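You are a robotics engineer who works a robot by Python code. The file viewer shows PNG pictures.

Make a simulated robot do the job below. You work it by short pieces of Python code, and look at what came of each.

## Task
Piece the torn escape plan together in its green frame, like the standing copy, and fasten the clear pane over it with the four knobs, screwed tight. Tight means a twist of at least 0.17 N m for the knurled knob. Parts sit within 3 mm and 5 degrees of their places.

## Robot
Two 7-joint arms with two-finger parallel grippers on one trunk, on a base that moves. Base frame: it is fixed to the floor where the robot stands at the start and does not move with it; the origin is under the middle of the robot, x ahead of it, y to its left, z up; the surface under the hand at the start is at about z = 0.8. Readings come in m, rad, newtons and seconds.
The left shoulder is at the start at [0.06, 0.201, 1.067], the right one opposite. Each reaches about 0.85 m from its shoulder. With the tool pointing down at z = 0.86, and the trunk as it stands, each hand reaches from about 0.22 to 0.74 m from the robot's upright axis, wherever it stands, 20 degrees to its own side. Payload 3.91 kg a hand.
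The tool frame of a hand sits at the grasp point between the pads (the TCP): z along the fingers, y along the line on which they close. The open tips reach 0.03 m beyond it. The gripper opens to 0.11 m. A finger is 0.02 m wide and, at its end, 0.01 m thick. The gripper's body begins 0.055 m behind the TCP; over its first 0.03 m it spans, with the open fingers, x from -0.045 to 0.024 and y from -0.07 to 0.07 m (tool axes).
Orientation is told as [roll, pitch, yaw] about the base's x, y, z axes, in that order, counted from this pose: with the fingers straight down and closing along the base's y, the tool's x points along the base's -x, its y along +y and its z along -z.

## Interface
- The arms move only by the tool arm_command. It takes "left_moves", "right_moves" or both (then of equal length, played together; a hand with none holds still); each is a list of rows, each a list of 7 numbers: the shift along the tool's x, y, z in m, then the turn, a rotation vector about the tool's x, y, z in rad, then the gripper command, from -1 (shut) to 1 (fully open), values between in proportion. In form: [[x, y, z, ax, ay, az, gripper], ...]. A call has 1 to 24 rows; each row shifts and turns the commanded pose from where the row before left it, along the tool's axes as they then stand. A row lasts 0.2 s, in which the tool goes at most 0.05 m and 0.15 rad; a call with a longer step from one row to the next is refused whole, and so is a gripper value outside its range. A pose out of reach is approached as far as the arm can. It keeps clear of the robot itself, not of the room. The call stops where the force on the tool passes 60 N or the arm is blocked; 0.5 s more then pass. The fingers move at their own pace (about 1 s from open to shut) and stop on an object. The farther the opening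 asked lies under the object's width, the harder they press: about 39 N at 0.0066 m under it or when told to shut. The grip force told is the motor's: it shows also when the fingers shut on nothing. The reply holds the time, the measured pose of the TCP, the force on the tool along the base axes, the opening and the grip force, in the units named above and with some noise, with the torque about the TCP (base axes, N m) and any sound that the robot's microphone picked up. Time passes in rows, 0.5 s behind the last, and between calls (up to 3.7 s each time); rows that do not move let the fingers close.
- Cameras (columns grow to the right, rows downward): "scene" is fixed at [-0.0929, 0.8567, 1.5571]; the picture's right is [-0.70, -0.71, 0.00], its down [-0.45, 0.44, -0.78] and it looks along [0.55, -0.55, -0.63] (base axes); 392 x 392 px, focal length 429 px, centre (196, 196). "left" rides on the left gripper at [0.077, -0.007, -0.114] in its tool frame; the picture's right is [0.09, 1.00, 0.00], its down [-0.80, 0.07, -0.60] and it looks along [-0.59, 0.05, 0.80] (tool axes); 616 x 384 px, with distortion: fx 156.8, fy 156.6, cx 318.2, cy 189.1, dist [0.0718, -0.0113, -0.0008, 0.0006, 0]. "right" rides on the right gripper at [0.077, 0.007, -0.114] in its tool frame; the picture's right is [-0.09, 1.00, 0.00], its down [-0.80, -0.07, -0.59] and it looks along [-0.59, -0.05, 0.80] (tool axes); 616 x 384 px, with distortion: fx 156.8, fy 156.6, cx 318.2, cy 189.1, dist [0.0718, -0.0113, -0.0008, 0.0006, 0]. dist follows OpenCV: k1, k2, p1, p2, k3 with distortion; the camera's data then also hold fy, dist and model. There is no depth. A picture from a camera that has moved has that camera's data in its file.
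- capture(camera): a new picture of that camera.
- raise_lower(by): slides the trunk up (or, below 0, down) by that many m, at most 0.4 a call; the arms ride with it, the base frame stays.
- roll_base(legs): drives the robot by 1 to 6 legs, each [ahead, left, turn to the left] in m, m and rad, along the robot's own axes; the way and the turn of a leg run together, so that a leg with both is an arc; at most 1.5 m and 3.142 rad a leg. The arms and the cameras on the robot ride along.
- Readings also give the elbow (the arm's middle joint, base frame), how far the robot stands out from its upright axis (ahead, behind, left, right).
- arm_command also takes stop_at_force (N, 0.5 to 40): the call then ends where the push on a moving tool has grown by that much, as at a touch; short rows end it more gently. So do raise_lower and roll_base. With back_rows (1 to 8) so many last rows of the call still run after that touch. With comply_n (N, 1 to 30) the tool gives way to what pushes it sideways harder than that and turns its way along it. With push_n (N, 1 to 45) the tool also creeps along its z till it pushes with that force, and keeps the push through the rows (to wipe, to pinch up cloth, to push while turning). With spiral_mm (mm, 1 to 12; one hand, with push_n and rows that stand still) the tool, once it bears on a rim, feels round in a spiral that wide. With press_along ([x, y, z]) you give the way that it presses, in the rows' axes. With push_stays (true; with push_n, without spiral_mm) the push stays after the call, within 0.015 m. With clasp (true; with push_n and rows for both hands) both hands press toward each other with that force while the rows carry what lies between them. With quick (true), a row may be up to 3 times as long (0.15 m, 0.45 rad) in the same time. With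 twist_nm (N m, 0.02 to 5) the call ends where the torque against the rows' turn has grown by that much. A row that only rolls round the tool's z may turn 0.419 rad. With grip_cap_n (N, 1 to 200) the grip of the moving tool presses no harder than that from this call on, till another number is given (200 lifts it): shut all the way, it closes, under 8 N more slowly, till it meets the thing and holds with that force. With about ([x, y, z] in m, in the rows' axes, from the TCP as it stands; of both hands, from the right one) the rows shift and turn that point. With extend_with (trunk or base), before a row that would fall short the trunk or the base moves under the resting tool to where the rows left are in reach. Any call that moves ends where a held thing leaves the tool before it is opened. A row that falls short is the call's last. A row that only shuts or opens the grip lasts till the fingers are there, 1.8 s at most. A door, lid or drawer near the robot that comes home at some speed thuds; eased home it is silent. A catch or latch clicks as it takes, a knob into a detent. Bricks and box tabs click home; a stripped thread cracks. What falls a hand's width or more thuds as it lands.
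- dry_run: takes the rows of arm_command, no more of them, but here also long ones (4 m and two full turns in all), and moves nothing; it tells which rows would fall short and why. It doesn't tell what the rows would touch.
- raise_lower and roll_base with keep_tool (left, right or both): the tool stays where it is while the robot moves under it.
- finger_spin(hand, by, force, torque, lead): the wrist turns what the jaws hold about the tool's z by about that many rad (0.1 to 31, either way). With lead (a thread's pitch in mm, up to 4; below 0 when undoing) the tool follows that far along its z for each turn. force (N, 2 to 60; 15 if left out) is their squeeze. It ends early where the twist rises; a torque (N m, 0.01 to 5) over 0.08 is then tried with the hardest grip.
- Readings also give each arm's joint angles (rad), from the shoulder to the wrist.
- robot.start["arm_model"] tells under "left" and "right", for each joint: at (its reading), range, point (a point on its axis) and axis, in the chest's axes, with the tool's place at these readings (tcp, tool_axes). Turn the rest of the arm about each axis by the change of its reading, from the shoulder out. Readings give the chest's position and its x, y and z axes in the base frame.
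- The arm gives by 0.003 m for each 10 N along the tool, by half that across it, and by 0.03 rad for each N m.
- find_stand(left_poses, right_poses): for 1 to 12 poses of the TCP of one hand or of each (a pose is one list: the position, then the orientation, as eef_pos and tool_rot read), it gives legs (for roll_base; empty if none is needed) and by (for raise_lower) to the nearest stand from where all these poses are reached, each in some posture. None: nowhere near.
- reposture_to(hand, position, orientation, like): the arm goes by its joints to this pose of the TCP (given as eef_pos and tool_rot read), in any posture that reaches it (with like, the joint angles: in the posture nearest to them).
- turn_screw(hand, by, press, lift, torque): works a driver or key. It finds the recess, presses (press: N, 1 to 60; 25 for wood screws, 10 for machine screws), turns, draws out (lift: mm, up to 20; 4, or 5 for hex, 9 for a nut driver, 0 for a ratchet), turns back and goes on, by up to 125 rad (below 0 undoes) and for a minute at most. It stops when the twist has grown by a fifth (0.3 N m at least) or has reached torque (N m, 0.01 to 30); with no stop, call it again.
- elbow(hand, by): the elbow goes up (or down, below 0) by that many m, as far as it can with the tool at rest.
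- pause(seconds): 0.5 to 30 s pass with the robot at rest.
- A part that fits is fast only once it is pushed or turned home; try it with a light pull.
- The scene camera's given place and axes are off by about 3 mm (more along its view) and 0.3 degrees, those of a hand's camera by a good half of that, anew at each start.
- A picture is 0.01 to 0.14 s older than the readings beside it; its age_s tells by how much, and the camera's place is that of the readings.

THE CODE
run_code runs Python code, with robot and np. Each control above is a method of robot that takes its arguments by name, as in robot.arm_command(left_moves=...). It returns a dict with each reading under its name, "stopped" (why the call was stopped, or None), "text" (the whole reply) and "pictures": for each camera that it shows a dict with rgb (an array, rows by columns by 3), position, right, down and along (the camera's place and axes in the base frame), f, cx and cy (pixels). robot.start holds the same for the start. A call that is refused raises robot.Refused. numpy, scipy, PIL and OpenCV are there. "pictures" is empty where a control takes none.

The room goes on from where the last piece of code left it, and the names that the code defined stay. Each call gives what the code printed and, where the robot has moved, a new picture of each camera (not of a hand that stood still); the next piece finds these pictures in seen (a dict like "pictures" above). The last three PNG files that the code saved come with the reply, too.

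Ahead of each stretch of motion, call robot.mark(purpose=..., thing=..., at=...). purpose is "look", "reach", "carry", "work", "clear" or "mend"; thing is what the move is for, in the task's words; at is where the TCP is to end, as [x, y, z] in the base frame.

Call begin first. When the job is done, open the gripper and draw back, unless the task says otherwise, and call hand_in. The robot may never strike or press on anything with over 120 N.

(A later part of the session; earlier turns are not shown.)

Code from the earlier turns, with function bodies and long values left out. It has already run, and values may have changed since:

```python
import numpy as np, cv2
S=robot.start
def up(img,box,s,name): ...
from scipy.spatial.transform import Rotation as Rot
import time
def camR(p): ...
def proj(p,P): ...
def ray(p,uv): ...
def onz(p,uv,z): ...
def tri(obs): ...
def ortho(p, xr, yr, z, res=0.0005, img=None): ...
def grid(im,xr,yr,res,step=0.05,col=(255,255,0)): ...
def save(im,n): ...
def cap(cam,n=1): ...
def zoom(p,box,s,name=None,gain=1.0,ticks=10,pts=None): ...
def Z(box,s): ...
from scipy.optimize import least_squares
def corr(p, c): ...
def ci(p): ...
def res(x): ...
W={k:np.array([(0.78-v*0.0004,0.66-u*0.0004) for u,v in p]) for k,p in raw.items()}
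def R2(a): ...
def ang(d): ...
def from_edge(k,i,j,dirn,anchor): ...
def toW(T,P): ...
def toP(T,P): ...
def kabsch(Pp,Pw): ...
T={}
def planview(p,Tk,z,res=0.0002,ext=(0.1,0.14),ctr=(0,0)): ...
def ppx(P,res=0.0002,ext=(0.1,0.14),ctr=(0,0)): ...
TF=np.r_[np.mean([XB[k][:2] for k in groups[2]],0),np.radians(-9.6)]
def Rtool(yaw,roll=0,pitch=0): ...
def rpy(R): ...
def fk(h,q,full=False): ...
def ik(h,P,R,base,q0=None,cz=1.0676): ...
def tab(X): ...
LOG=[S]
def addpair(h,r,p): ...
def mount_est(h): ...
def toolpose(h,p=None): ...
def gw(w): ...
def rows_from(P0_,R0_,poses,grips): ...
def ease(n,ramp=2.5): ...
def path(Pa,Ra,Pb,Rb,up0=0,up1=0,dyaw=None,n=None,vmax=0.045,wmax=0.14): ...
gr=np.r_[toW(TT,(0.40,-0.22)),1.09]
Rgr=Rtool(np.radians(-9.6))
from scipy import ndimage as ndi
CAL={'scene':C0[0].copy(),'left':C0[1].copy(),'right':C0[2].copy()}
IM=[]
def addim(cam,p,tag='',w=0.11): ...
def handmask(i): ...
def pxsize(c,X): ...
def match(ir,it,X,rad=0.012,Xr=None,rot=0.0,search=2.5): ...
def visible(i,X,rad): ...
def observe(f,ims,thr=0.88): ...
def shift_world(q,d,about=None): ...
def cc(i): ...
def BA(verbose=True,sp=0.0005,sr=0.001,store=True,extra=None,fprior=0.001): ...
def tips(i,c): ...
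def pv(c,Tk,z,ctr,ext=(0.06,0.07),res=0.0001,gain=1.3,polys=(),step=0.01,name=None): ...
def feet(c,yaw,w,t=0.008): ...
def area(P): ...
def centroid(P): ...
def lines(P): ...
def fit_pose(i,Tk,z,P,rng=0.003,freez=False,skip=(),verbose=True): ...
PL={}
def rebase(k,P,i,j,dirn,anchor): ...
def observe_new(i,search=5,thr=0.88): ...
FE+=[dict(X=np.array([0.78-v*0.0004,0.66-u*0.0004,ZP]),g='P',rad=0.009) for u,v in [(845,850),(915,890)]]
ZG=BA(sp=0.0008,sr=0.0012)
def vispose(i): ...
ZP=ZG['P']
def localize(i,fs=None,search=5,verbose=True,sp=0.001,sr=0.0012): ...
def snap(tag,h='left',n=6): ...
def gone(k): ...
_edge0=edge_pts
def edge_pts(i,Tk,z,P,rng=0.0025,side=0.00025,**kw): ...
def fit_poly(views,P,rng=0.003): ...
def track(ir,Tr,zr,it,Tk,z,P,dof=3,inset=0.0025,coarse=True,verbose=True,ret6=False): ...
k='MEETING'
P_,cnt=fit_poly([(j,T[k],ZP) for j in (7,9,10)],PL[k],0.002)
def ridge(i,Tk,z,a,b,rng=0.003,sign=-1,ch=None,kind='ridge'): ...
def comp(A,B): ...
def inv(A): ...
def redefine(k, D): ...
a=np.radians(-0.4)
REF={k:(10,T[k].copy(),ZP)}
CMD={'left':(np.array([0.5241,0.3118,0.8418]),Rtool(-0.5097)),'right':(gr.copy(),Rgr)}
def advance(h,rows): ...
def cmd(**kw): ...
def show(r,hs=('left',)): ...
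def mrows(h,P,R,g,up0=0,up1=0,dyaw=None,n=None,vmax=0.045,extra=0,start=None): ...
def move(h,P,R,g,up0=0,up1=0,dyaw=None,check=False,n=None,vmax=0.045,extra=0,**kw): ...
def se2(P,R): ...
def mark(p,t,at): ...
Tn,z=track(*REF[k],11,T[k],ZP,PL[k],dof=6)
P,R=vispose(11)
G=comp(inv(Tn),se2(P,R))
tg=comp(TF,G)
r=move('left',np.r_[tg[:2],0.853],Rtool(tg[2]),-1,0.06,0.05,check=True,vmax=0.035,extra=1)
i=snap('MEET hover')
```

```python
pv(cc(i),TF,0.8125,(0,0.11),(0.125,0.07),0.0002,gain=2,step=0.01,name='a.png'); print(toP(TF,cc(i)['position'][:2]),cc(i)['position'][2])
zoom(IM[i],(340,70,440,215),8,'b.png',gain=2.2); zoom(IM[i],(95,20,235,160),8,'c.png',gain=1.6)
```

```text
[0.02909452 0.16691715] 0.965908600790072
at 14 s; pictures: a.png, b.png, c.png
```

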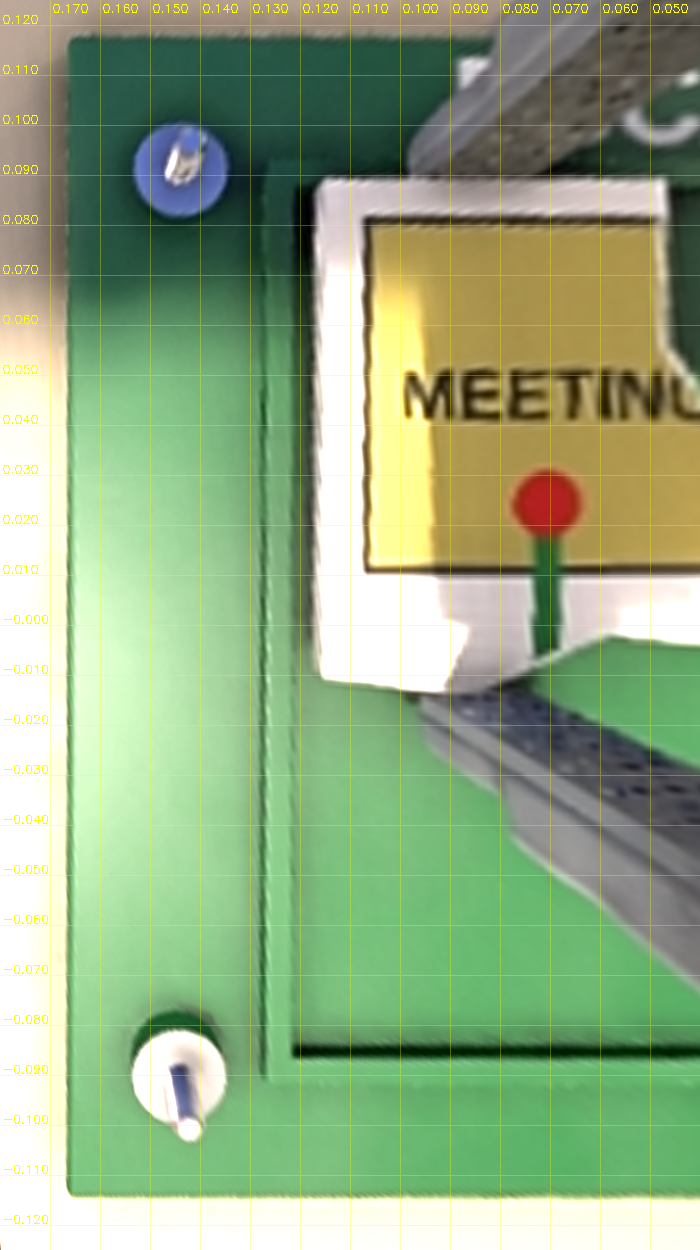

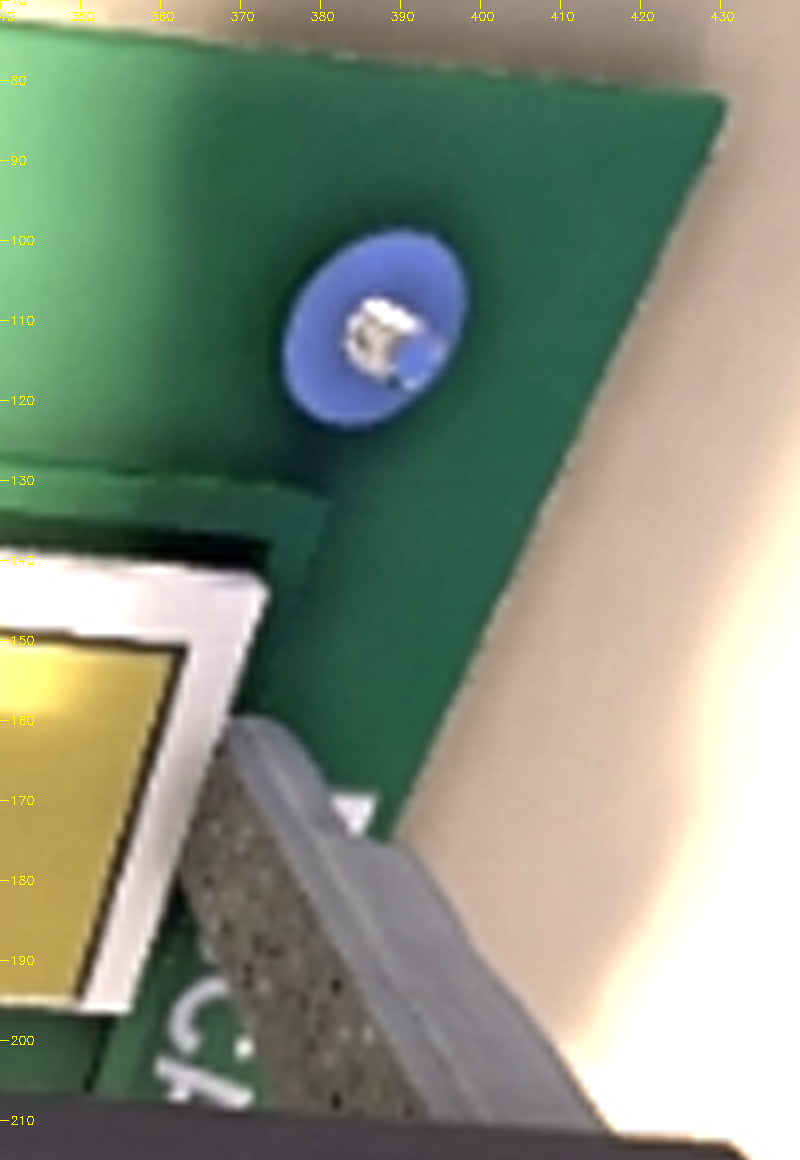

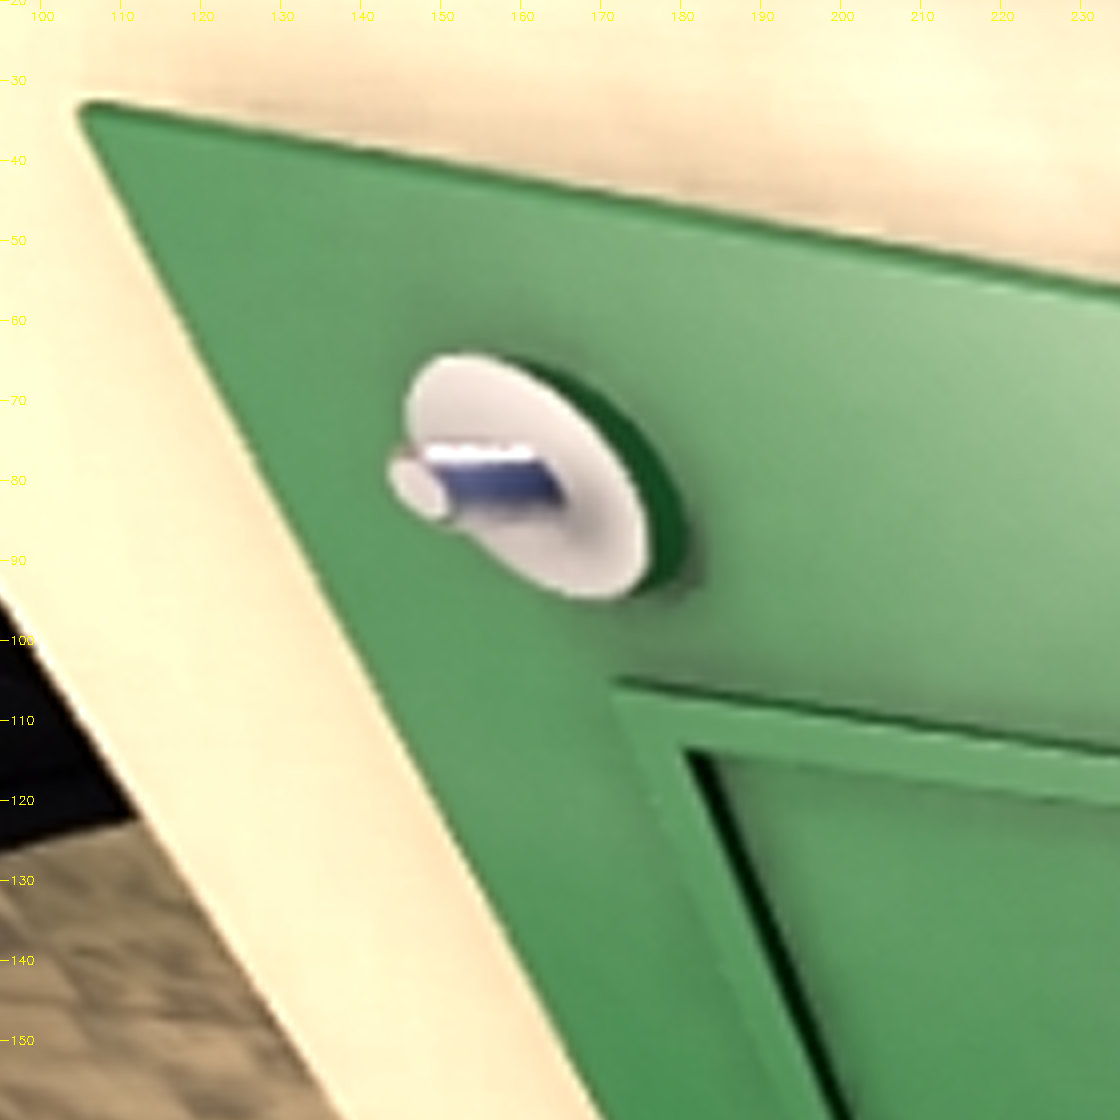

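```python
FK=['x','y','th','zt','zf','zr','zs','ax','ay','ix','iy','rw','sx','sy','rs']
FM=np.array([*TF,0.8035,0.8095,0.8125,0.8148,0.1175,0.165,0.086,0.121,0.006,0.088,0.143,0.009])
def chan(i,k):
    if 'splc' not in IM[i]: IM[i]['splc']=[ndi.spline_filter(IM[i]['rgb'][...,j].astype(float)) for j in range(3)]
    return IM[i]['splc'][k]
def isgreen(v): return v[1]>1.2*v[0] and v[1]>1.08*v[2] and v[1]>15
def frame_obs(i,rng=0.0025):
    c=cc(i); m=dict(zip(FK,FM)); Tf=FM[:3]; cp=toP(Tf,c['position'][:2]); hm=handmask(i); H,Wd=hm.shape; out=[]
    def prof(q,n,z,ex=0):
        u0=proj(c,np.c_[toW(Tf,np.array([q,q+n*0.001,q+np.array([-n[1],n[0]])*0.001])),[z]*3]); 
        if u0.min()<3: return None
        tt=u0[2]-u0[0]; tt/=np.linalg.norm(tt); e=u0[1]-u0[0]; ps=0.001/abs(e[0]*tt[1]-e[1]*tt[0])
        if ps>0.004: return None
        ts=np.linspace(-1,1,61)*(rng+ex+1.5*ps); uv=proj(c,np.c_[toW(Tf,q+ts[:,None]*n),np.full(61,z)])
        if uv.min()<1 or uv[:,0].max()>Wd-2 or uv[:,1].max()>H-2 or hm[uv[:,1].round().astype(int),uv[:,0].round().astype(int)].any(): return None
        return ts,np.array([ndi.map_coordinates(chan(i,k),[uv[:,1],uv[:,0]],order=3,prefilter=False) for k in range(3)]).T,ps
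    def peak(ts,g):
        k=np.argmax(g)
        if k<4 or k>56 or g[k]<=0: return None
        lo=hi=k
        while lo>0 and g[lo-1]>0.5*g[k]: lo-=1
        while hi<60 and g[hi+1]>0.5*g[k]: hi+=1
        w=g[lo:hi+1]-0.5*g[k]; return (ts[lo:hi+1]*w).sum()/w.sum()
    def add(ty,q,n,t,z,ps,sg,a):
        if t is not None: out.append([ty,*a,*proj(c,np.r_[toW(Tf,q+n*t),z]),ps,sg])
    for ax in (0,1):
        for s in (1,-1):
            n=np.eye(2)[ax]*s; d=np.eye(2)[1-ax]; A=[m['ax'],m['ay']]; I=[m['ix'],m['iy']]
            for u in np.arange(-A[1-ax]+0.006,A[1-ax]-0.005,0.004):
                q=n*A[ax]+d*u; fc=n@(cp-q)>0; z=m['zt'] if fc else m['zf']; p=prof(q,n,z)
                if p is None or (ax==0 and s==1 and abs(u)<0.095): continue
                ts,v,ps=p
                if isgreen(v[0]) and v[-1,0]>v[0,0]+25 and v[-1,0]>v[-1,1]>v[-1,2]*0.98: add(1 if fc else 0,q,n,peak(ts,np.gradient(v[:,0])),z,ps,0.6,n)
            for u in np.arange(-I[1-ax]+0.005,I[1-ax]-0.004,0.003):
                for ty,off,fs in ((2,0,-1),(3,m['rw'],1)):
                    q=n*(I[ax]+off)+d*u; sw=fs*(n@(cp-q))/(c['position'][2]-m['zr'])*0.003
                    if sw<0.0005: continue
                    z=(m['zf']+m['zr'])/2; p=prof(q,n,z,sw/2)
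                    if p is None: continue
                    ts,v,ps=p; g=min(v[0,1],v[-1,1])-v[:,1]
                    if isgreen(v[0]) and isgreen(v[-1]) and v[:,0].max()<v[:,1].max()*0.85 and g.max()>0.12*v[0,1]: add(ty,q,n,peak(ts,g),z,ps,0.35,n)
    for s1 in (1,-1):
        for s2 in (1,-1):
            for a in np.arange(0,6.28,0.26):
                n=np.array([np.cos(a),np.sin(a)]); ctr=np.array([s1*m['sx'],s2*m['sy']]); q=ctr+n*m['rs']; p=prof(q,n,m['zs'])
                away=(ctr-cp); 
                if p is None or n@away/np.linalg.norm(away)>0.8: continue
                ts,v,ps=p
                if isgreen(v[-1]) and v[:20,2].max()>v[-1,2]+35 and ps<0.0025: add(4,q,n,peak(ts,-np.gradient(v[:,2])),m['zs'],ps,0.35,(s1,s2))
    IM[i]['fo']=np.array(out).reshape(-1,7); return np.bincount(IM[i]['fo'][:,0].astype(int),minlength=5)
def frame_res(q,o,F):
    m=dict(zip(FK,F)); ty=o[:,0].astype(int); z=np.array([m['zf'],m['zt'],(m['zf']+m['zr'])/2,(m['zf']+m['zr'])/2,m['zs']])[ty]
    Q=toP(F[:3],onz(q,o[:,3:5],z)[:,:2]); n=o[:,1:3]; an=abs(n)
    d=np.where(ty<2,an@[m['ax'],m['ay']],an@[m['ix'],m['iy']]+(ty==3)*m['rw'])
    r=np.where(ty<4,(Q*n).sum(1)-d,np.linalg.norm(Q-n*[m['sx'],m['sy']],axis=1)-m['rs'])
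    return r/o[:,5]/o[:,6]
def ray(p,uv):
    uv=np.asarray(uv,float).reshape(-1,2); xd=(uv[:,0]-p['cx'])/p['f']; yd=(uv[:,1]-p['cy'])/p.get('fy',p['f']); x,y=xd.copy(),yd.copy()
    if 'dist' in p:
        k1,k2,p1,p2,k3=p['dist']
        for i in range(12):
            r2=x*x+y*y; f=1+k1*r2+k2*r2*r2
            x,y=(xd-(2*p1*x*y+p2*(r2+2*x*x)))/f,(yd-(p1*(r2+2*y*y)+2*p2*x*y))/f
    d=np.stack([x,y,np.ones_like(x)],-1)@camR(p); return d/np.linalg.norm(d,axis=1,keepdims=True)
def BA(verbose=True,sp=0.0008,sr=0.0012,fprior=0.001):
    global FM,TF,ZG,ZP
    fs=[f for f in FE if len(f.get('obs',{}))>=2 and f['g']!='E']; gs=sorted({f['g'] for f in fs}); cn=['scene','left','right']; by={}
    for j,f in enumerate(fs):
        for i,(uv,q) in f['obs'].items(): by.setdefault(i,[]).append((j,uv,0.2 if IM[i]['cam']=='scene' else 0.1))
    by={i:(np.array([o[0] for o in v]),np.array([o[1] for o in v]),np.array([o[2] for o in v])[:,None]) for i,v in by.items()}
    fi=[i for i in range(len(IM)) if len(IM[i].get('fo',[]))>0]; ai=sorted(set(by)|set(fi))
    hi=[i for i in ai if IM[i]['cam']!='scene']; gi=np.array([gs.index(f['g']) for f in fs]); ng=len(gs); o1=27+ng; o2=o1+len(FM); o3=o2+6*len(hi)
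    def un(x): return x[:27].reshape(3,9),np.c_[x[o3:].reshape(-1,2),x[27:o1][gi]],x[o2:o3].reshape(-1,6),x[o1:o2]
    def res(x,parts=False):
        C,X,Dd,F=un(x); r={}
        for i in ai:
            q=corr(IM[i],C[cn.index(IM[i]['cam'])])
            if i in hi: q=shift_world(q,Dd[hi.index(i)])
            r[i]=(((proj(q,X[by[i][0]])-by[i][1])/by[i][2]).ravel() if i in by else np.zeros(0), frame_res(q,IM[i]['fo'],F) if i in fi else np.zeros(0))
        if parts: return r
        pr=[C[i]/np.r_[[0.005*s]*3,[0.003*s]*3,0.5,0.5,fprior] for i,s in enumerate([1,.6,.6])]+[(Dd/np.r_[[sr]*3,[sp]*3]).ravel(),[(F[5]-F[4]-0.003)/0.0001]]
        return np.concatenate([a for i in ai for a in r[i]]+pr)
    x0=np.r_[np.concatenate([CAL[c] for c in cn]),[np.mean([f['X'][2] for f in fs if f['g']==g]) for g in gs],FM,np.concatenate([IM[i].get('d',np.zeros(6)) for i in hi]),np.concatenate([f['X'][:2] for f in fs])]
    r0=res(x0,True); Sp=np.zeros((len(res(x0)),len(x0)),bool); k=0
    for i in ai:
        n1,n2=len(r0[i][0]),len(r0[i][1]); c0=9*cn.index(IM[i]['cam']); Sp[k:k+n1+n2,c0:c0+9]=1
        if i in hi: Sp[k:k+n1+n2,o2+6*hi.index(i):o2+6*hi.index(i)+6]=1
        if n1:
            for a,j in enumerate(by[i][0]): Sp[k+2*a:k+2*a+2,[27+gi[j],o3+2*j,o3+2*j+1]]=1
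        Sp[k+n1:k+n1+n2,o1:o2]=1; k+=n1+n2
    for a in list(range(27))+list(range(o2,o3)): Sp[k,a]=1; k+=1
    Sp[k,o1+4:o1+6]=1; grp=[]
    for a in range(len(x0)):
        for g_ in grp:
            if not (g_[1]&Sp[:,a]).any(): g_[0].append(a); g_[1]|=Sp[:,a]; break
        else: grp.append([[a],Sp[:,a].copy()])
    x=x0.copy()
    for it in range(10):
        r=res(x); J=np.zeros(Sp.shape)
        for cols,_ in grp:
            dx=np.zeros(len(x)); dx[cols]=1e-6; J[:,cols]=((res(x+dx)-r)/1e-6)[:,None]*Sp[:,cols]
        w=1/(1+(r/2.5)**2); Hs=J.T@(J*w[:,None]); x=x-np.linalg.solve(Hs+1e-6*np.eye(len(x)),J.T@(w*r))
    C,X,Dd,F=un(x); sd=np.sqrt(np.diag(np.linalg.inv(Hs+1e-6*np.eye(len(x))))); sc_=[1e3]*6+[1,1,1e3]; print('rms',np.sqrt(np.mean(w*r*r)).round(3))
    for i,c in enumerate(cn): print(c,(C[i]*sc_).round(2),'sd',(sd[9*i:9*i+9]*sc_).round(2)); CAL[c]=C[i].copy()
    ZG=dict(zip(gs,x[27:o1])); ZP=ZG['P']; FM=F.copy(); TF=FM[:3].copy(); print({g:round(float(v),4) for g,v in ZG.items()},dict(zip(FK,F.round(4).tolist())))
    for j,f in enumerate(fs): f['X']=X[j]
    for k,i in enumerate(hi): IM[i]['d']=Dd[k]
    if verbose:
        for i,(a,b) in res(x,True).items(): print(i,IM[i]['cam'],IM[i]['tag'],len(a)//2,len(b),[round(float(np.median(abs(v))),2) for v in (a,b) if len(v)],(Dd[hi.index(i)]*1000).round(2) if i in hi else '')
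t=time.time()
for rng in (0.003,0.0012):
    for j in range(len(IM)):
        if IM[j]['cam']!='scene': frame_obs(j,rng)
    BA(verbose=rng<0.002); print(time.time()-t)
def frame_report(j):
    o=IM[j]['fo']; r_=frame_res(cc(j),o,FM)*o[:,5]*o[:,6]*1000
    print(j,{tuple(int(v) for v in u):(int((o[:,:3]==u).all(1).sum()),round(float(np.median(r_[(o[:,:3]==u).all(1)])),2)) for u in np.unique(o[:,:3]+0.0,axis=0)})
for j in (7,10,12): frame_report(j)
```

```text
rms 0.57
scene [-3.56  1.96  0.51 -1.02  1.34  3.48 -0.07 -0.03  0.49] sd [1.62 1.72 1.2  1.54 1.56 1.9  0.48 0.48 0.97]
left [-0.78 -3.39 -0.1   0.79  1.3   0.84  0.16  0.45 -0.25] sd [0.87 1.02 1.29 0.68 0.92 1.13 0.12 0.18 0.87]
right [-2.6   0.8   2.64  1.86  1.09 -0.36  0.32  0.56 -0.29] sd [1.16 1.15 1.38 0.93 1.09 1.17 0.14 0.21 0.94]
{'F': 0.8113, 'P': 0.816} {'x': 0.4143, 'y': 0.0555, 'th': -0.1696, 'zt': 0.8018, 'zf': 0.81, 'zr': 0.8156, 'zs': 0.8166, 'ax': 0.1174, 'ay': 0.1642, 'ix': 0.0853, 'iy': 0.1205, 'rw': 0.0051, 'sx': 0.0877, 'sy': 0.1425, 'rs': 0.009}
2.66847825050354
rms 0.446
scene [-3.04  1.63  0.86 -0.78  1.88  2.31 -0.06 -0.01  0.41] sd [1.61 1.72 1.19 1.53 1.56 1.86 0.48 0.48 0.96]
left [-0.3  -3.43  0.02  1.01  1.32  0.94  0.22  0.23 -0.67] sd [0.87 1.01 1.29 0.67 0.92 1.13 0.12 0.18 0.88]
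right [-1.43  0.75  2.68  1.2   1.04 -0.43  0.2   0.19 -0.17] sd [1.15 1.15 1.38 0.92 1.09 1.17 0.14 0.21 0.93]
{'F': 0.8111, 'P': 0.8158} {'x': 0.4144, 'y': 0.0552, 'th': -0.1696, 'zt': 0.8036, 'zf': 0.8097, 'zr': 0.8155, 'zs': 0.8164, 'ax': 0.1177, 'ay': 0.1646, 'ix': 0.0855, 'iy': 0.1207, 'rw': 0.005, 'sx': 0.0879, 'sy': 0.1428, 'rs': 0.009}
0 scene P0 26 0 [0.32] 
1 left P0 26 391 [0.4, 0.21] [-0.76 -0.14  0.55 -0.76 -0.04  0.24]
2 right P0 26 313 [0.58, 0.23] [ 0.26  0.08  0.2  -0.3   0.27  0.66]
3 scene P1 23 0 [0.24] 
4 left P1 33 216 [0.48, 0.23] [ 0.12  0.68 -1.1  -0.4  -0.54 -0.42]
5 right P1 32 286 [0.42, 0.22] [ 0.45 -2.14  0.34 -0.39 -0.14 -0.84]
7 left P2 27 270 [0.34, 0.28] [ 0.59  0.47 -0.79  0.63  0.11 -0.27]
8 right P2 11 332 [0.31, 0.18] [-0.46  1.3  -0.83  0.95  0.01  0.31]
9 left MEET low 21 161 [0.3, 0.2] [ 0.6  -0.47 -0.01  0.74  0.16  1.58]
10 left MEET touch 18 151 [0.25, 0.16] [-0.26 -0.95  0.82  0.92  0.86 -0.3 ]
11 left MEET grip 9 153 [0.26, 0.18] [-0.99  0.31  0.07 -0.67 -0.3   0.19]
12 left MEET hover 0 209 [0.21] [-0.12 -0.06  0.08 -0.55 -0.31 -0.46]
5.202722549438477
7 {(0, 0, -1): (20, 0.82), (0, 1, 0): (17, -0.22), (1, 0, 1): (34, -0.43), (2, -1, 0): (35, -0.04), (2, 0, -1): (30, -0.11), (2, 1, 0): (65, -0.13), (3, 0, 1): (49, 0.07), (4, -1, 1): (8, -0.11), (4, 1, -1): (12, 0.1)}
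10 {(0, 0, -1): (5, 1.29), (0, 1, 0): (16, -0.38), (1, 0, 1): (8, 2.08), (2, 0, -1): (8, -0.03), (2, 1, 0): (66, 0.04), (3, 0, 1): (47, -0.03), (4, 1, -1): (1, 0.3)}
12 {(0, -1, 0): (33, -0.06), (0, 1, 0): (16, -0.05), (1, 0, 1): (47, 0.04), (2, -1, 0): (26, 0.08), (2, 1, 0): (2, -0.51), (3, 0, 1): (49, 0.02), (4, -1, 1): (20, 0.03), (4, 1, 1): (16, -0.0)}
at 14 s; pictures: none, as the robot has not moved
```

```python
def localize(i,search=5,verbose=True,sp=0.001,sr=0.0012):
    IM[i].pop('d',None); q=corr(IM[i],CAL[IM[i]['cam']]); d0=np.zeros(6)
    for it in range(3):
        if it<2: observe_new(i,search if it==0 else 1.25)
        nf=frame_obs(i,[0.003,0.0015,0.001][it]); fo=IM[i]['fo']
        o=[(f['X'],f['obs'][i][0]) for f in FE if i in f.get('obs',{}) and len(f['obs'])>2 and f['g']!='E']
        X=np.array([a[0] for a in o]).reshape(-1,3);uv=np.array([a[1] for a in o]).reshape(-1,2)
        def f(d):
            c=shift_world(q,d); return np.r_[((proj(c,X)-uv)/0.1).ravel(),frame_res(c,fo,FM) if len(fo) else []]
        for _ in range(8):
            r=f(d0); J=np.array([(f(d0+1e-6*e)-r)/1e-6 for e in np.eye(6)]).T; w=1/(1+(r/(6 if it==0 else 2))**2); Pm=np.diag(1/np.r_[[sr]*3,[sp]*3]**2)
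            Hs=J.T@(J*w[:,None])+Pm; d0=d0-np.linalg.solve(Hs,J.T@(w*r)+Pm@d0)
        IM[i]['d']=d0
    P,R=vispose(i); h=IM[i]['cam']
    if verbose: print('im',i,'marks',len(o),nf,'med',np.median(abs(r)).round(2),'d',(d0*1000).round(2),'pose',P.round(4),np.degrees(rpy(R)).round(2),'vs CMD',((P-CMD[h][0])*1000).round(2),np.degrees(Rot.from_matrix(R@CMD[h][1].T).as_rotvec()).round(2))
    return P,R
def M4(P,R): M=np.eye(4);M[:3,:3]=R;M[:3,3]=P; return M
def pieceM(k,Tk,z,tilt=(0,0)):
    R=Rot.from_euler('z',Tk[2]).as_matrix()@Rot.from_rotvec([tilt[1],-tilt[0],0]).as_matrix(); c=np.r_[centroid(PL[k]),0]
    return M4(np.r_[toW(Tk,c[:2]),z]-R@c,R)
def fromM(k,M):
    c=centroid(PL[k]); X=M[:3,:3]@np.r_[c,0]+M[:3,3]; th=np.arctan2(M[1,0],M[0,0]); return np.r_[X[:2]-R2(th)@c,th],X[2]
def offs(k,Tk):
    c=centroid(PL[k]); return np.r_[(toP(TF,toW(Tk,c))-c)*1000,np.degrees((Tk[2]-TF[2]+np.pi)%(2*np.pi)-np.pi)].round(2)
def goalT(k,o):
    c=centroid(PL[k]); th=TF[2]+np.radians(o[2]); return np.r_[toW(TF,c+np.array(o[:2])/1000)-R2(th)@c,th]
HELD={}
def held(k,i,guess=None):
    Mt=M4(*vispose(i)); Tk,z=fromM(k,Mt@HELD[k]) if guess is None else guess
    Tn,z,tl=track(*REF[k],i,Tk,z,PL[k],dof=6,ret6=True); HELD[k]=np.linalg.inv(Mt)@pieceM(k,Tn,z,tl)
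    print('  offset from its place mm,mm,deg',offs(k,Tn),'TCP above top',round((Mt[2,3]-z)*1000,2),'TCP in plan',(toP(Tn,Mt[:2,3])*1000).round(2)); return Tn,z,tl
def place_pose(k,o,ztcp,lean=(0,0)):
    # lean: rise of the piece per unit of plan X, Y
    Tg=goalT(k,o); Rl=Rot.from_rotvec(Rot.from_euler('z',TF[2]).apply([lean[1],-lean[0],0])).as_matrix()
    T0,_=fromM(k,M4(np.zeros(3),Rtool(0))@HELD[k]); R=Rl@Rtool(Tg[2]-T0[2]); T1,_=fromM(k,M4(np.zeros(3),R)@HELD[k]); c=centroid(PL[k])
    return np.r_[toW(Tg,c)-toW(T1,c),ztcp],R
k='MEETING'; T[k],_=fit_pose(10,T[k],ZP,PL[k]); REF[k]=(10,T[k].copy(),ZP)
held(k,11,(T[k],ZP)); held(k,12)
P,R=place_pose(k,(-0.3,-0.1,0),0.8455,(0.018,0)); print(P,np.degrees(rpy(R)),CMD['left'][0])
r=move('left',P,R,-1,n=4,extra=1); i=snap('MEET near'); localize(i); held(k,i)
```

```text
fit n 156 med 0.09 z 0.8158 {0: 0.06, 1: -0.02, 2: 0.03, 4: 0.06, 5: 0.01, 6: 0.11}
track 11 ncc 0.971 cen [0.5301 0.3095] deg 59.72 z 0.8175 tilt [1.02 0.53]
  offset from its place mm,mm,deg [ 32.52 185.14  69.43] TCP above top 24.44 TCP in plan [38.09 91.26]
track 12 ncc 0.94 cen [0.4635 0.1312] deg -9.54 z 0.8266 tilt [0.95 0.51]
  offset from its place mm,mm,deg [-3.01 -1.8   0.18] TCP above top 24.41 TCP in plan [38.12 91.25]
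[0.46659913 0.13866995 0.8455    ] [  1.0311342   -0.01978767 -98.61654691] [0.46645774 0.13704603 0.853     ]
clock 14.9
left [0.4649, 0.1369, 0.8449] [0.015, -0.003, -1.729] F [0.4, -0.3, -0.4] T [-0.01, -0.03, 0.0] w 0.0923 10.8 q [-0.274, 0.908, 0.218, 1.871, -0.833, 0.695, -0.412]
rows 5 err mm [-0.06 -0.57 -0.69] deg [-0.09  0.3  -0.2 ]
im 13 marks 0 [49 54 27 50 36] med 0.2 d [ 0.06 -0.24 -1.82 -1.33  0.75 -0.29] pose [0.4651 0.1389 0.8445] [  0.76  -0.15 -98.92] vs CMD [-1.5   0.2  -0.98] [-0.09  0.28 -0.3 ]
track 13 ncc 0.946 cen [0.4648 0.1326] deg -10.01 z 0.8201 tilt [1.81 0.42]
  offset from its place mm,mm,deg [-1.95 -0.24 -0.3 ] TCP above top 24.43 TCP in plan [37.74 91.29]
at 15 s; pictures: scene, left
```

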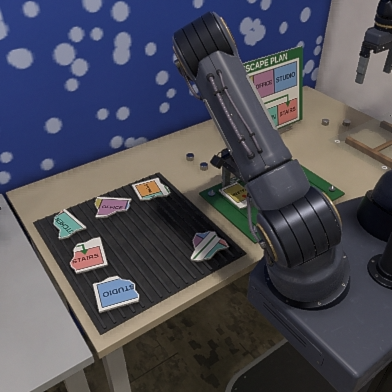

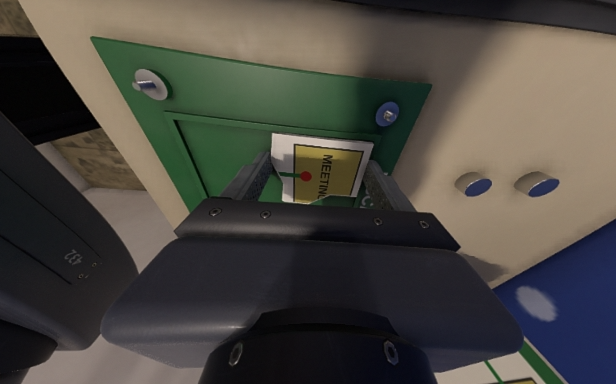

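```python
def nudge(k,Tn,o,dz,n=2,extra=1,g=-1,**kw):
    Tg=goalT(k,o); P,R=CMD['left']; D=comp(Tg,inv(Tn)); Pn=np.r_[toW(D,P[:2]),P[2]+dz]
    return move('left',Pn,Rot.from_euler('z',D[2]).as_matrix()@R,g,n=n,extra=extra,**kw)
Tn,z,tl=held(k,i)
r=nudge(k,Tn,(-0.3,-0.15,0),-0.002); i=snap('MEET down'); localize(i); Tn,z,tl=held(k,i)
zoom(IM[i],(240,105,420,215),8,'b.png',gain=1.6);
```

```text
track 13 ncc 0.946 cen [0.4648 0.1326] deg -10.01 z 0.8201 tilt [1.81 0.42]
  offset from its place mm,mm,deg [-1.95 -0.24 -0.3 ] TCP above top 24.43 TCP in plan [37.74 91.29]
clock 15.7
left [0.4667, 0.1383, 0.8438] [0.016, 0.0, -1.718] F [-0.7, -1.0, 0.9] T [0.02, -0.06, -0.03] w 0.0923 9.7 q [-0.278, 0.911, 0.215, 1.868, -0.833, 0.695, -0.401]
rows 3 err mm [-0.61 -0.75  0.26] deg [-0.06  0.2   0.06]
im 14 marks 0 [50 53 27 49 36] med 0.2 d [ 0.21 -0.4  -0.62 -1.5   0.83  0.03] pose [0.4661 0.1386 0.8438] [  0.87  -0.09 -98.29] vs CMD [-2.12  0.1   0.27] [-0.05  0.17  0.02]
track 14 ncc 0.946 cen [0.4659 0.1323] deg -9.39 z 0.8193 tilt [1.92 0.48]
  offset from its place mm,mm,deg [-0.81 -0.31  0.33] TCP above top 24.45 TCP in plan [37.69 91.28]
at 16 s; pictures: scene, b.png
```

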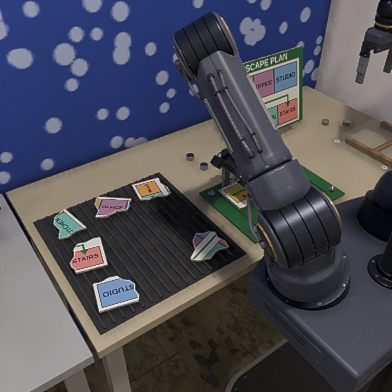

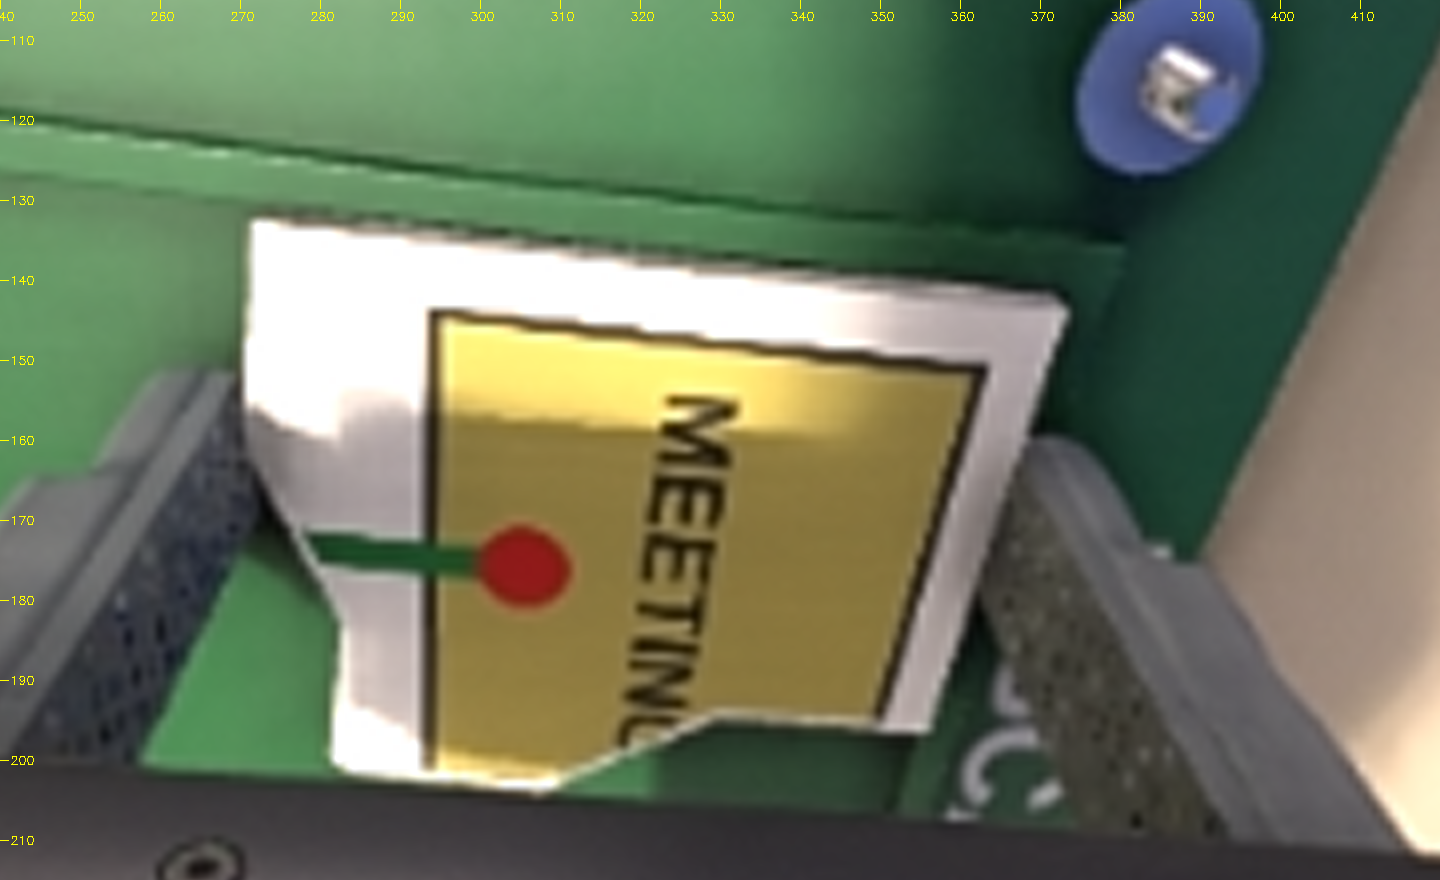

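```python
r=cmd(left_moves=[[0,0,0,0,0,0,gw(0.099)]]); show(r)
i=snap('MEET rel'); localize(i); Tn,z=track(*REF[k],i,Tn,ZP,PL[k],dof=6); print(offs(k,Tn))
zoom(IM[i],(240,105,420,215),8,'b.png',gain=1.6);
```

```text
clock 16.3
left [0.4665, 0.1383, 0.8437] [0.017, 0.0, -1.718] F [-0.6, 0.2, 0.4] T [-0.02, -0.04, 0.02] w 0.0989 0.1 q [-0.279, 0.911, 0.213, 1.868, -0.834, 0.693, -0.4]
  > left_mean force: [-0.61, 0.27, 2.01]
  > right_mean force: [-0.12, -0.05, 0.04]
im 15 marks 0 [50 54 27 50 36] med 0.22 d [ 0.27 -0.42 -1.27 -1.44  0.81 -0.01] pose [0.4659 0.1386 0.8437] [  0.94  -0.04 -98.37] vs CMD [-2.3   0.07  0.17] [-0.01  0.09 -0.05]
track 15 ncc 0.936 cen [0.4661 0.1324] deg -9.42 z 0.8159 tilt [-0.17  0.3 ]
[-0.62 -0.2   0.29]
at 16 s; pictures: scene, left, b.png
```

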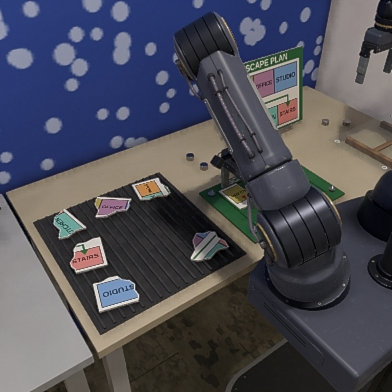

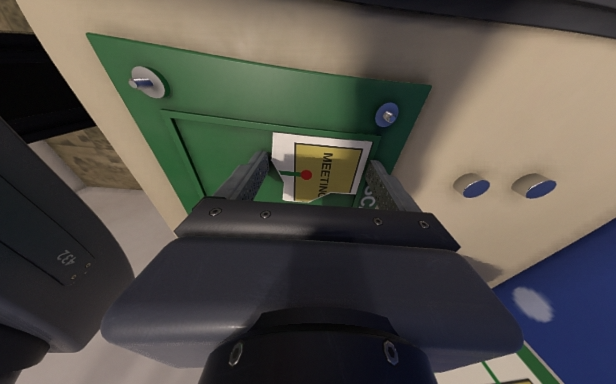

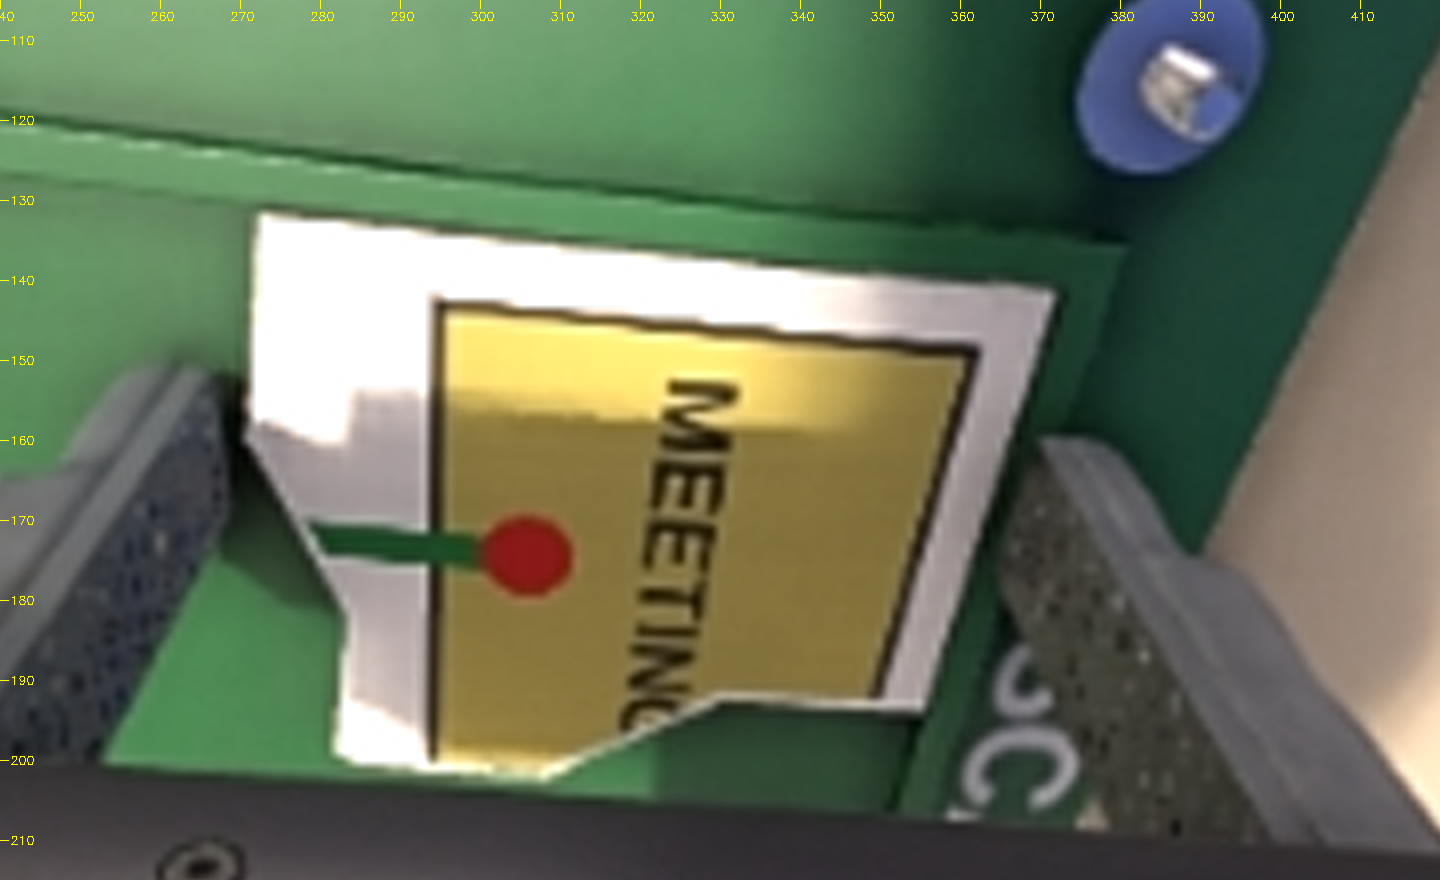

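```python
TP={k:Tn.copy()}
def P_rough(k): return toP(T[k],W[k])
for kk,views in {'STUDIO':[1,4],'CENTER':[1,4,7,9,10],'KITCHEN':[7,9,10,4]}.items():
    Pq=P_rough(kk); P_,cnt=fit_poly([(j,T[kk],ZP) for j in views],Pq,0.004); PL[kk]=P_; print(kk,(P_*1000).round(1).tolist(),cnt)
kk='STAIRS'; T[kk],_=fit_pose(7,T[kk],ZP,PL[kk]); P_,cnt=fit_poly([(j,T[kk],ZP) for j in [4,7,9,10]],PL[kk],0.003); PL[kk]=P_; print(kk,(P_*1000).round(1).tolist(),cnt)
a=pv(cc(4),T['STUDIO'],ZP,(0.043,-0.075),(0.055,0.055),0.00016,polys=[PL['STUDIO']],gain=1)
b=pv(cc(4),T['CENTER'],ZP,(0,-0.01),(0.055,0.06),0.00016,polys=[PL['CENTER']],gain=1); save(np.hstack([a,b]),'a.png')
a=pv(cc(9),T['KITCHEN'],ZP,(-0.05,0),(0.055,0.06),0.00016,polys=[PL['KITCHEN']],gain=1)
b=pv(cc(4),T['OFFICE'],ZP,(0.05,0.01),(0.055,0.06),0.00016,polys=[P_rough('OFFICE')],gain=1); save(np.hstack([a,b]),'b.png')
```

```text
STUDIO [[85.6, -119.6], [9.4, -120.0], [10.9, -102.2], [3.6, -84.9], [5.3, -65.5], [18.1, -57.8], [26.3, -42.4], [40.5, -34.1], [56.1, -37.5], [71.2, -32.2], [85.0, -37.3]] [144, 26, 28, 30, 10, 13, 12, 12, 11, 10, 156]
CENTER [[6.0, 43.1], [13.8, 11.6], [35.3, -8.9], [42.2, -34.0], [27.4, -42.6], [19.0, -57.2], [5.9, -64.7], [-9.5, -52.0], [-31.9, -51.6], [-48.4, -38.6], [-31.2, -17.4], [-30.6, 13.5], [-13.4, 35.2]] [28, 43, 22, 60, 39, 55, 74, 43, 34, 0, 26, 23, 0]
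KITCHEN [[-86.0, -51.2], [-85.7, 49.2], [-62.8, 39.9], [-32.4, 45.1], [-15.7, 33.6], [-34.6, 9.7], [-34.8, -20.9], [-50.6, -41.4]] [384, 40, 76, 0, 104, 104, 84, 93]
fit n 222 med 0.07 z 0.8158 {0: 0.01, 2: -0.03, 3: 0.02, 4: -0.01, 5: 0.05, 6: -0.02, 7: 0.08, 8: -0.01}
STAIRS [[-85.0, -120.0], [-85.2, -50.4], [-53.6, -38.5], [-33.2, -52.8], [-11.3, -53.3], [3.7, -65.2], [2.3, -85.2], [9.3, -102.1], [7.6, -120.0]] [41, 29, 39, 34, 37, 64, 56, 52, 211]
at 16 s; pictures: a.png, b.png
```

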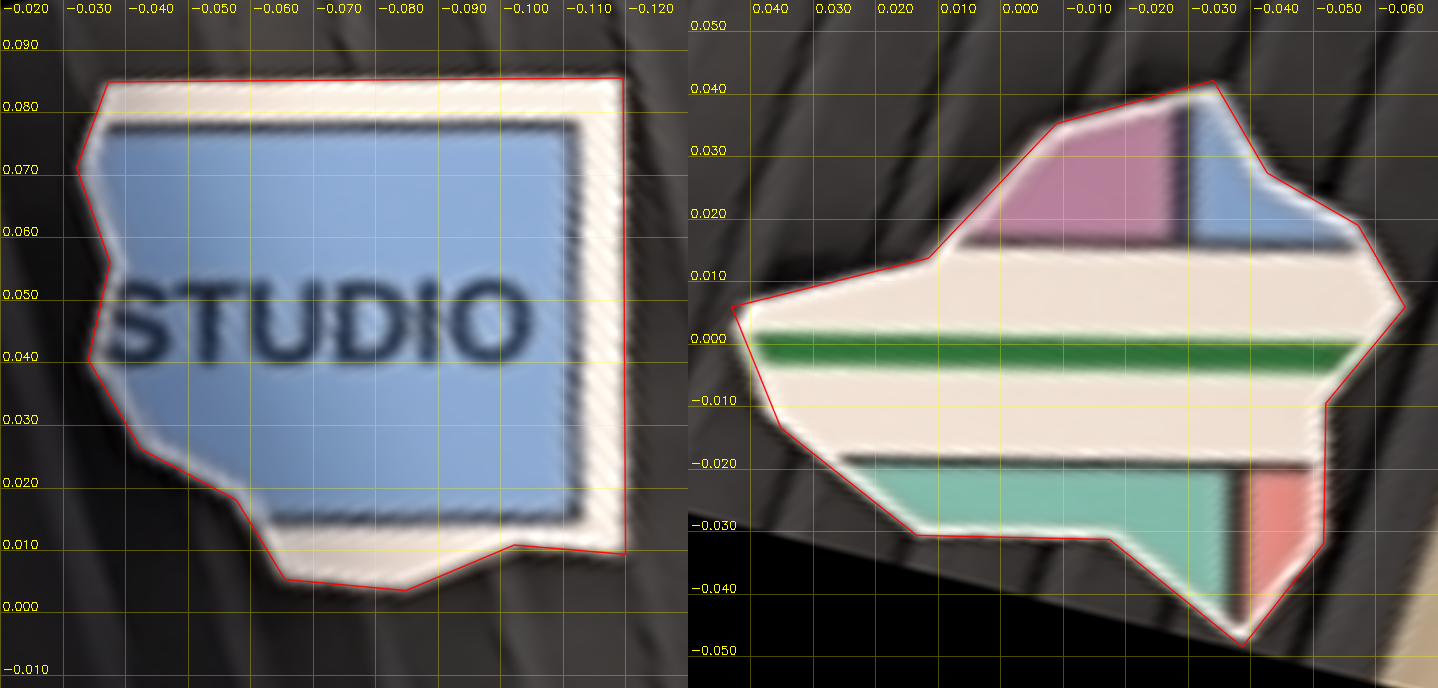

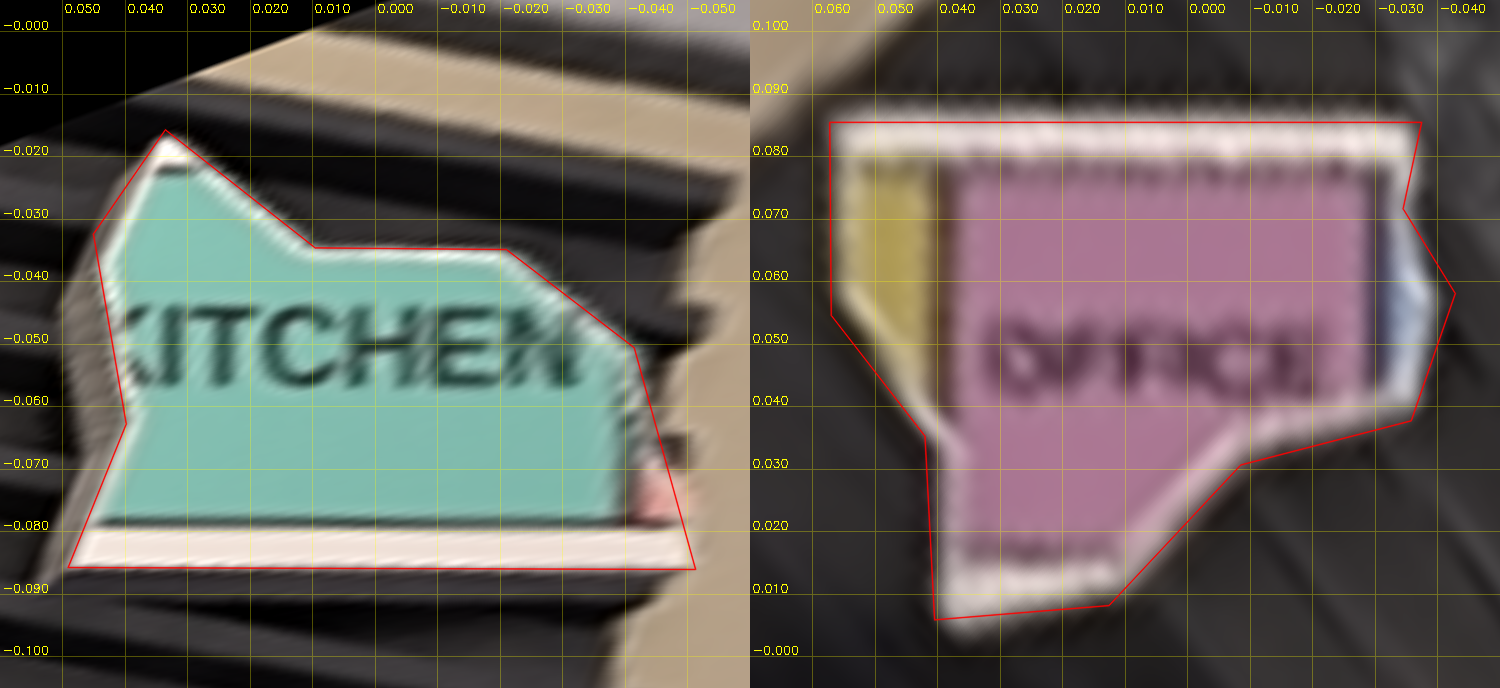

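```python
def slide(dX,dY,dz,g,n=2,extra=0,**kw):
    P,R=CMD['left']; return move('left',P+np.r_[R2(TF[2])@[dX,dY],dz],R,g,n=n,extra=extra,**kw)
mark('work','plan piece MEETING',CMD['left'][0]+np.r_[R2(TF[2])@[0.0045,0.0025],0])
r=slide(0.0045,0.0025,0.0007,gw(0.099),n=3)
i=snap('MEET home'); localize(i); Tn,z=track(*REF[k],i,Tn,ZP,PL[k],dof=6); print(offs(k,Tn)); TP[k]=Tn.copy()
```

```text
clock 17.2
left [0.4708, 0.1387, 0.8422] [0.014, 0.0, -1.718] F [-0.4, -0.1, -0.2] T [-0.05, 0.03, 0.01] w 0.0993 0.8 q [-0.265, 0.915, 0.216, 1.854, -0.827, 0.703, -0.421]
rows 3 err mm [-1.83 -0.92 -1.19] deg [ 0.06  0.38 -0.08]
im 16 marks 0 [51 57 26 51 37] med 0.23 d [ 0.28 -0.68  0.05 -0.38  0.65  0.36] pose [0.471  0.14   0.8433] [  0.68   0.   -98.39] vs CMD [-2.12 -0.23 -0.85] [ 0.07  0.35 -0.07]
track 16 ncc 0.945 cen [0.4673 0.1323] deg -10.18 z 0.8158 tilt [-0.22  0.08]
[ 0.54 -0.05 -0.46]
at 17 s; pictures: scene, left
```

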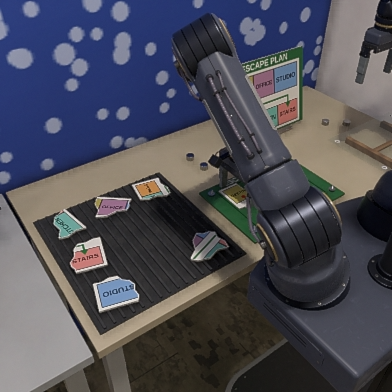

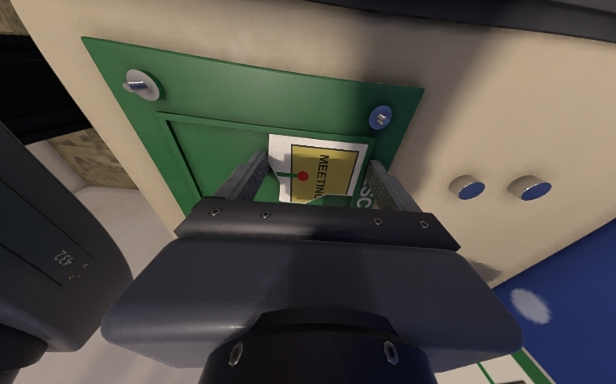

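```python
def leave_to(P,R,g0,g1,back=(0,0),dyaw=None,up0=0.05,up1=0.03,h='left',dry=False):
    Pa,Ra=CMD[h]; P1=Pa+np.r_[R2(TF[2])@np.array(back),0.004]
    rows=rows_from(Pa,Ra,[(P1,Ra)],[g0])+mrows(h,P,R,[g0,g1],up0,up1,dyaw,start=(P1,Ra),vmax=0.042)
    tx=robot.dry_run(**{h+'_moves':rows})['text']
    if dry or 'every row is in reach' not in tx: raise RuntimeError(str(len(rows))+tx)
    r=cmd(**{h+'_moves':rows}); show(r,(h,)); print('rows',len(rows)); return r
k='OFFICE'; GR={'OFFICE':np.array([0.049,0.008,-np.pi/2])}
g=comp(T[k],GR[k]); mark('reach','plan piece OFFICE',[*g[:2],0.842])
r=leave_to(np.r_[g[:2],0.868],Rtool(g[2]),gw(0.099),gw(0.086),back=(-0.002,0))
i=snap('OFF hover'); localize(i)
PL[k]=np.array([(85.5,56.5),(85.5,-36),(71.5,-31.5),(57,-37.5),(41.5,-33),(35.5,-8.5),(13.5,11.5),(6,39.5),(33,38.5),(57,56)])/1000
pv(cc(i),T[k],ZP,(0.047,0.01),(0.06,0.065),0.000125,polys=[PL[k]]+feet(GR[k][:2],GR[k][2],0.086),gain=1.2,name='a.png');
```

```text
clock 20.2
left [0.6731, 0.4088, 0.8672] [-0.004, -0.005, -2.433] F [0.2, 0.3, 0.3] T [0.03, 0.02, 0.01] w 0.0871 0.0 q [0.461, 0.908, 0.438, 1.292, -0.798, 1.08, -2.037]
rows 12
im 17 marks 14 [0 0 0 0 0] med 0.79 d [ 0.66 -0.24 -1.53 -0.17  1.7   0.67] pose [0.6709 0.4093 0.8682] [  -0.38   -0.31 -139.38] vs CMD [-2.33  1.21  0.24] [ 0.09  0.48 -0.27]
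at 20 s; pictures: scene, left, a.png
```

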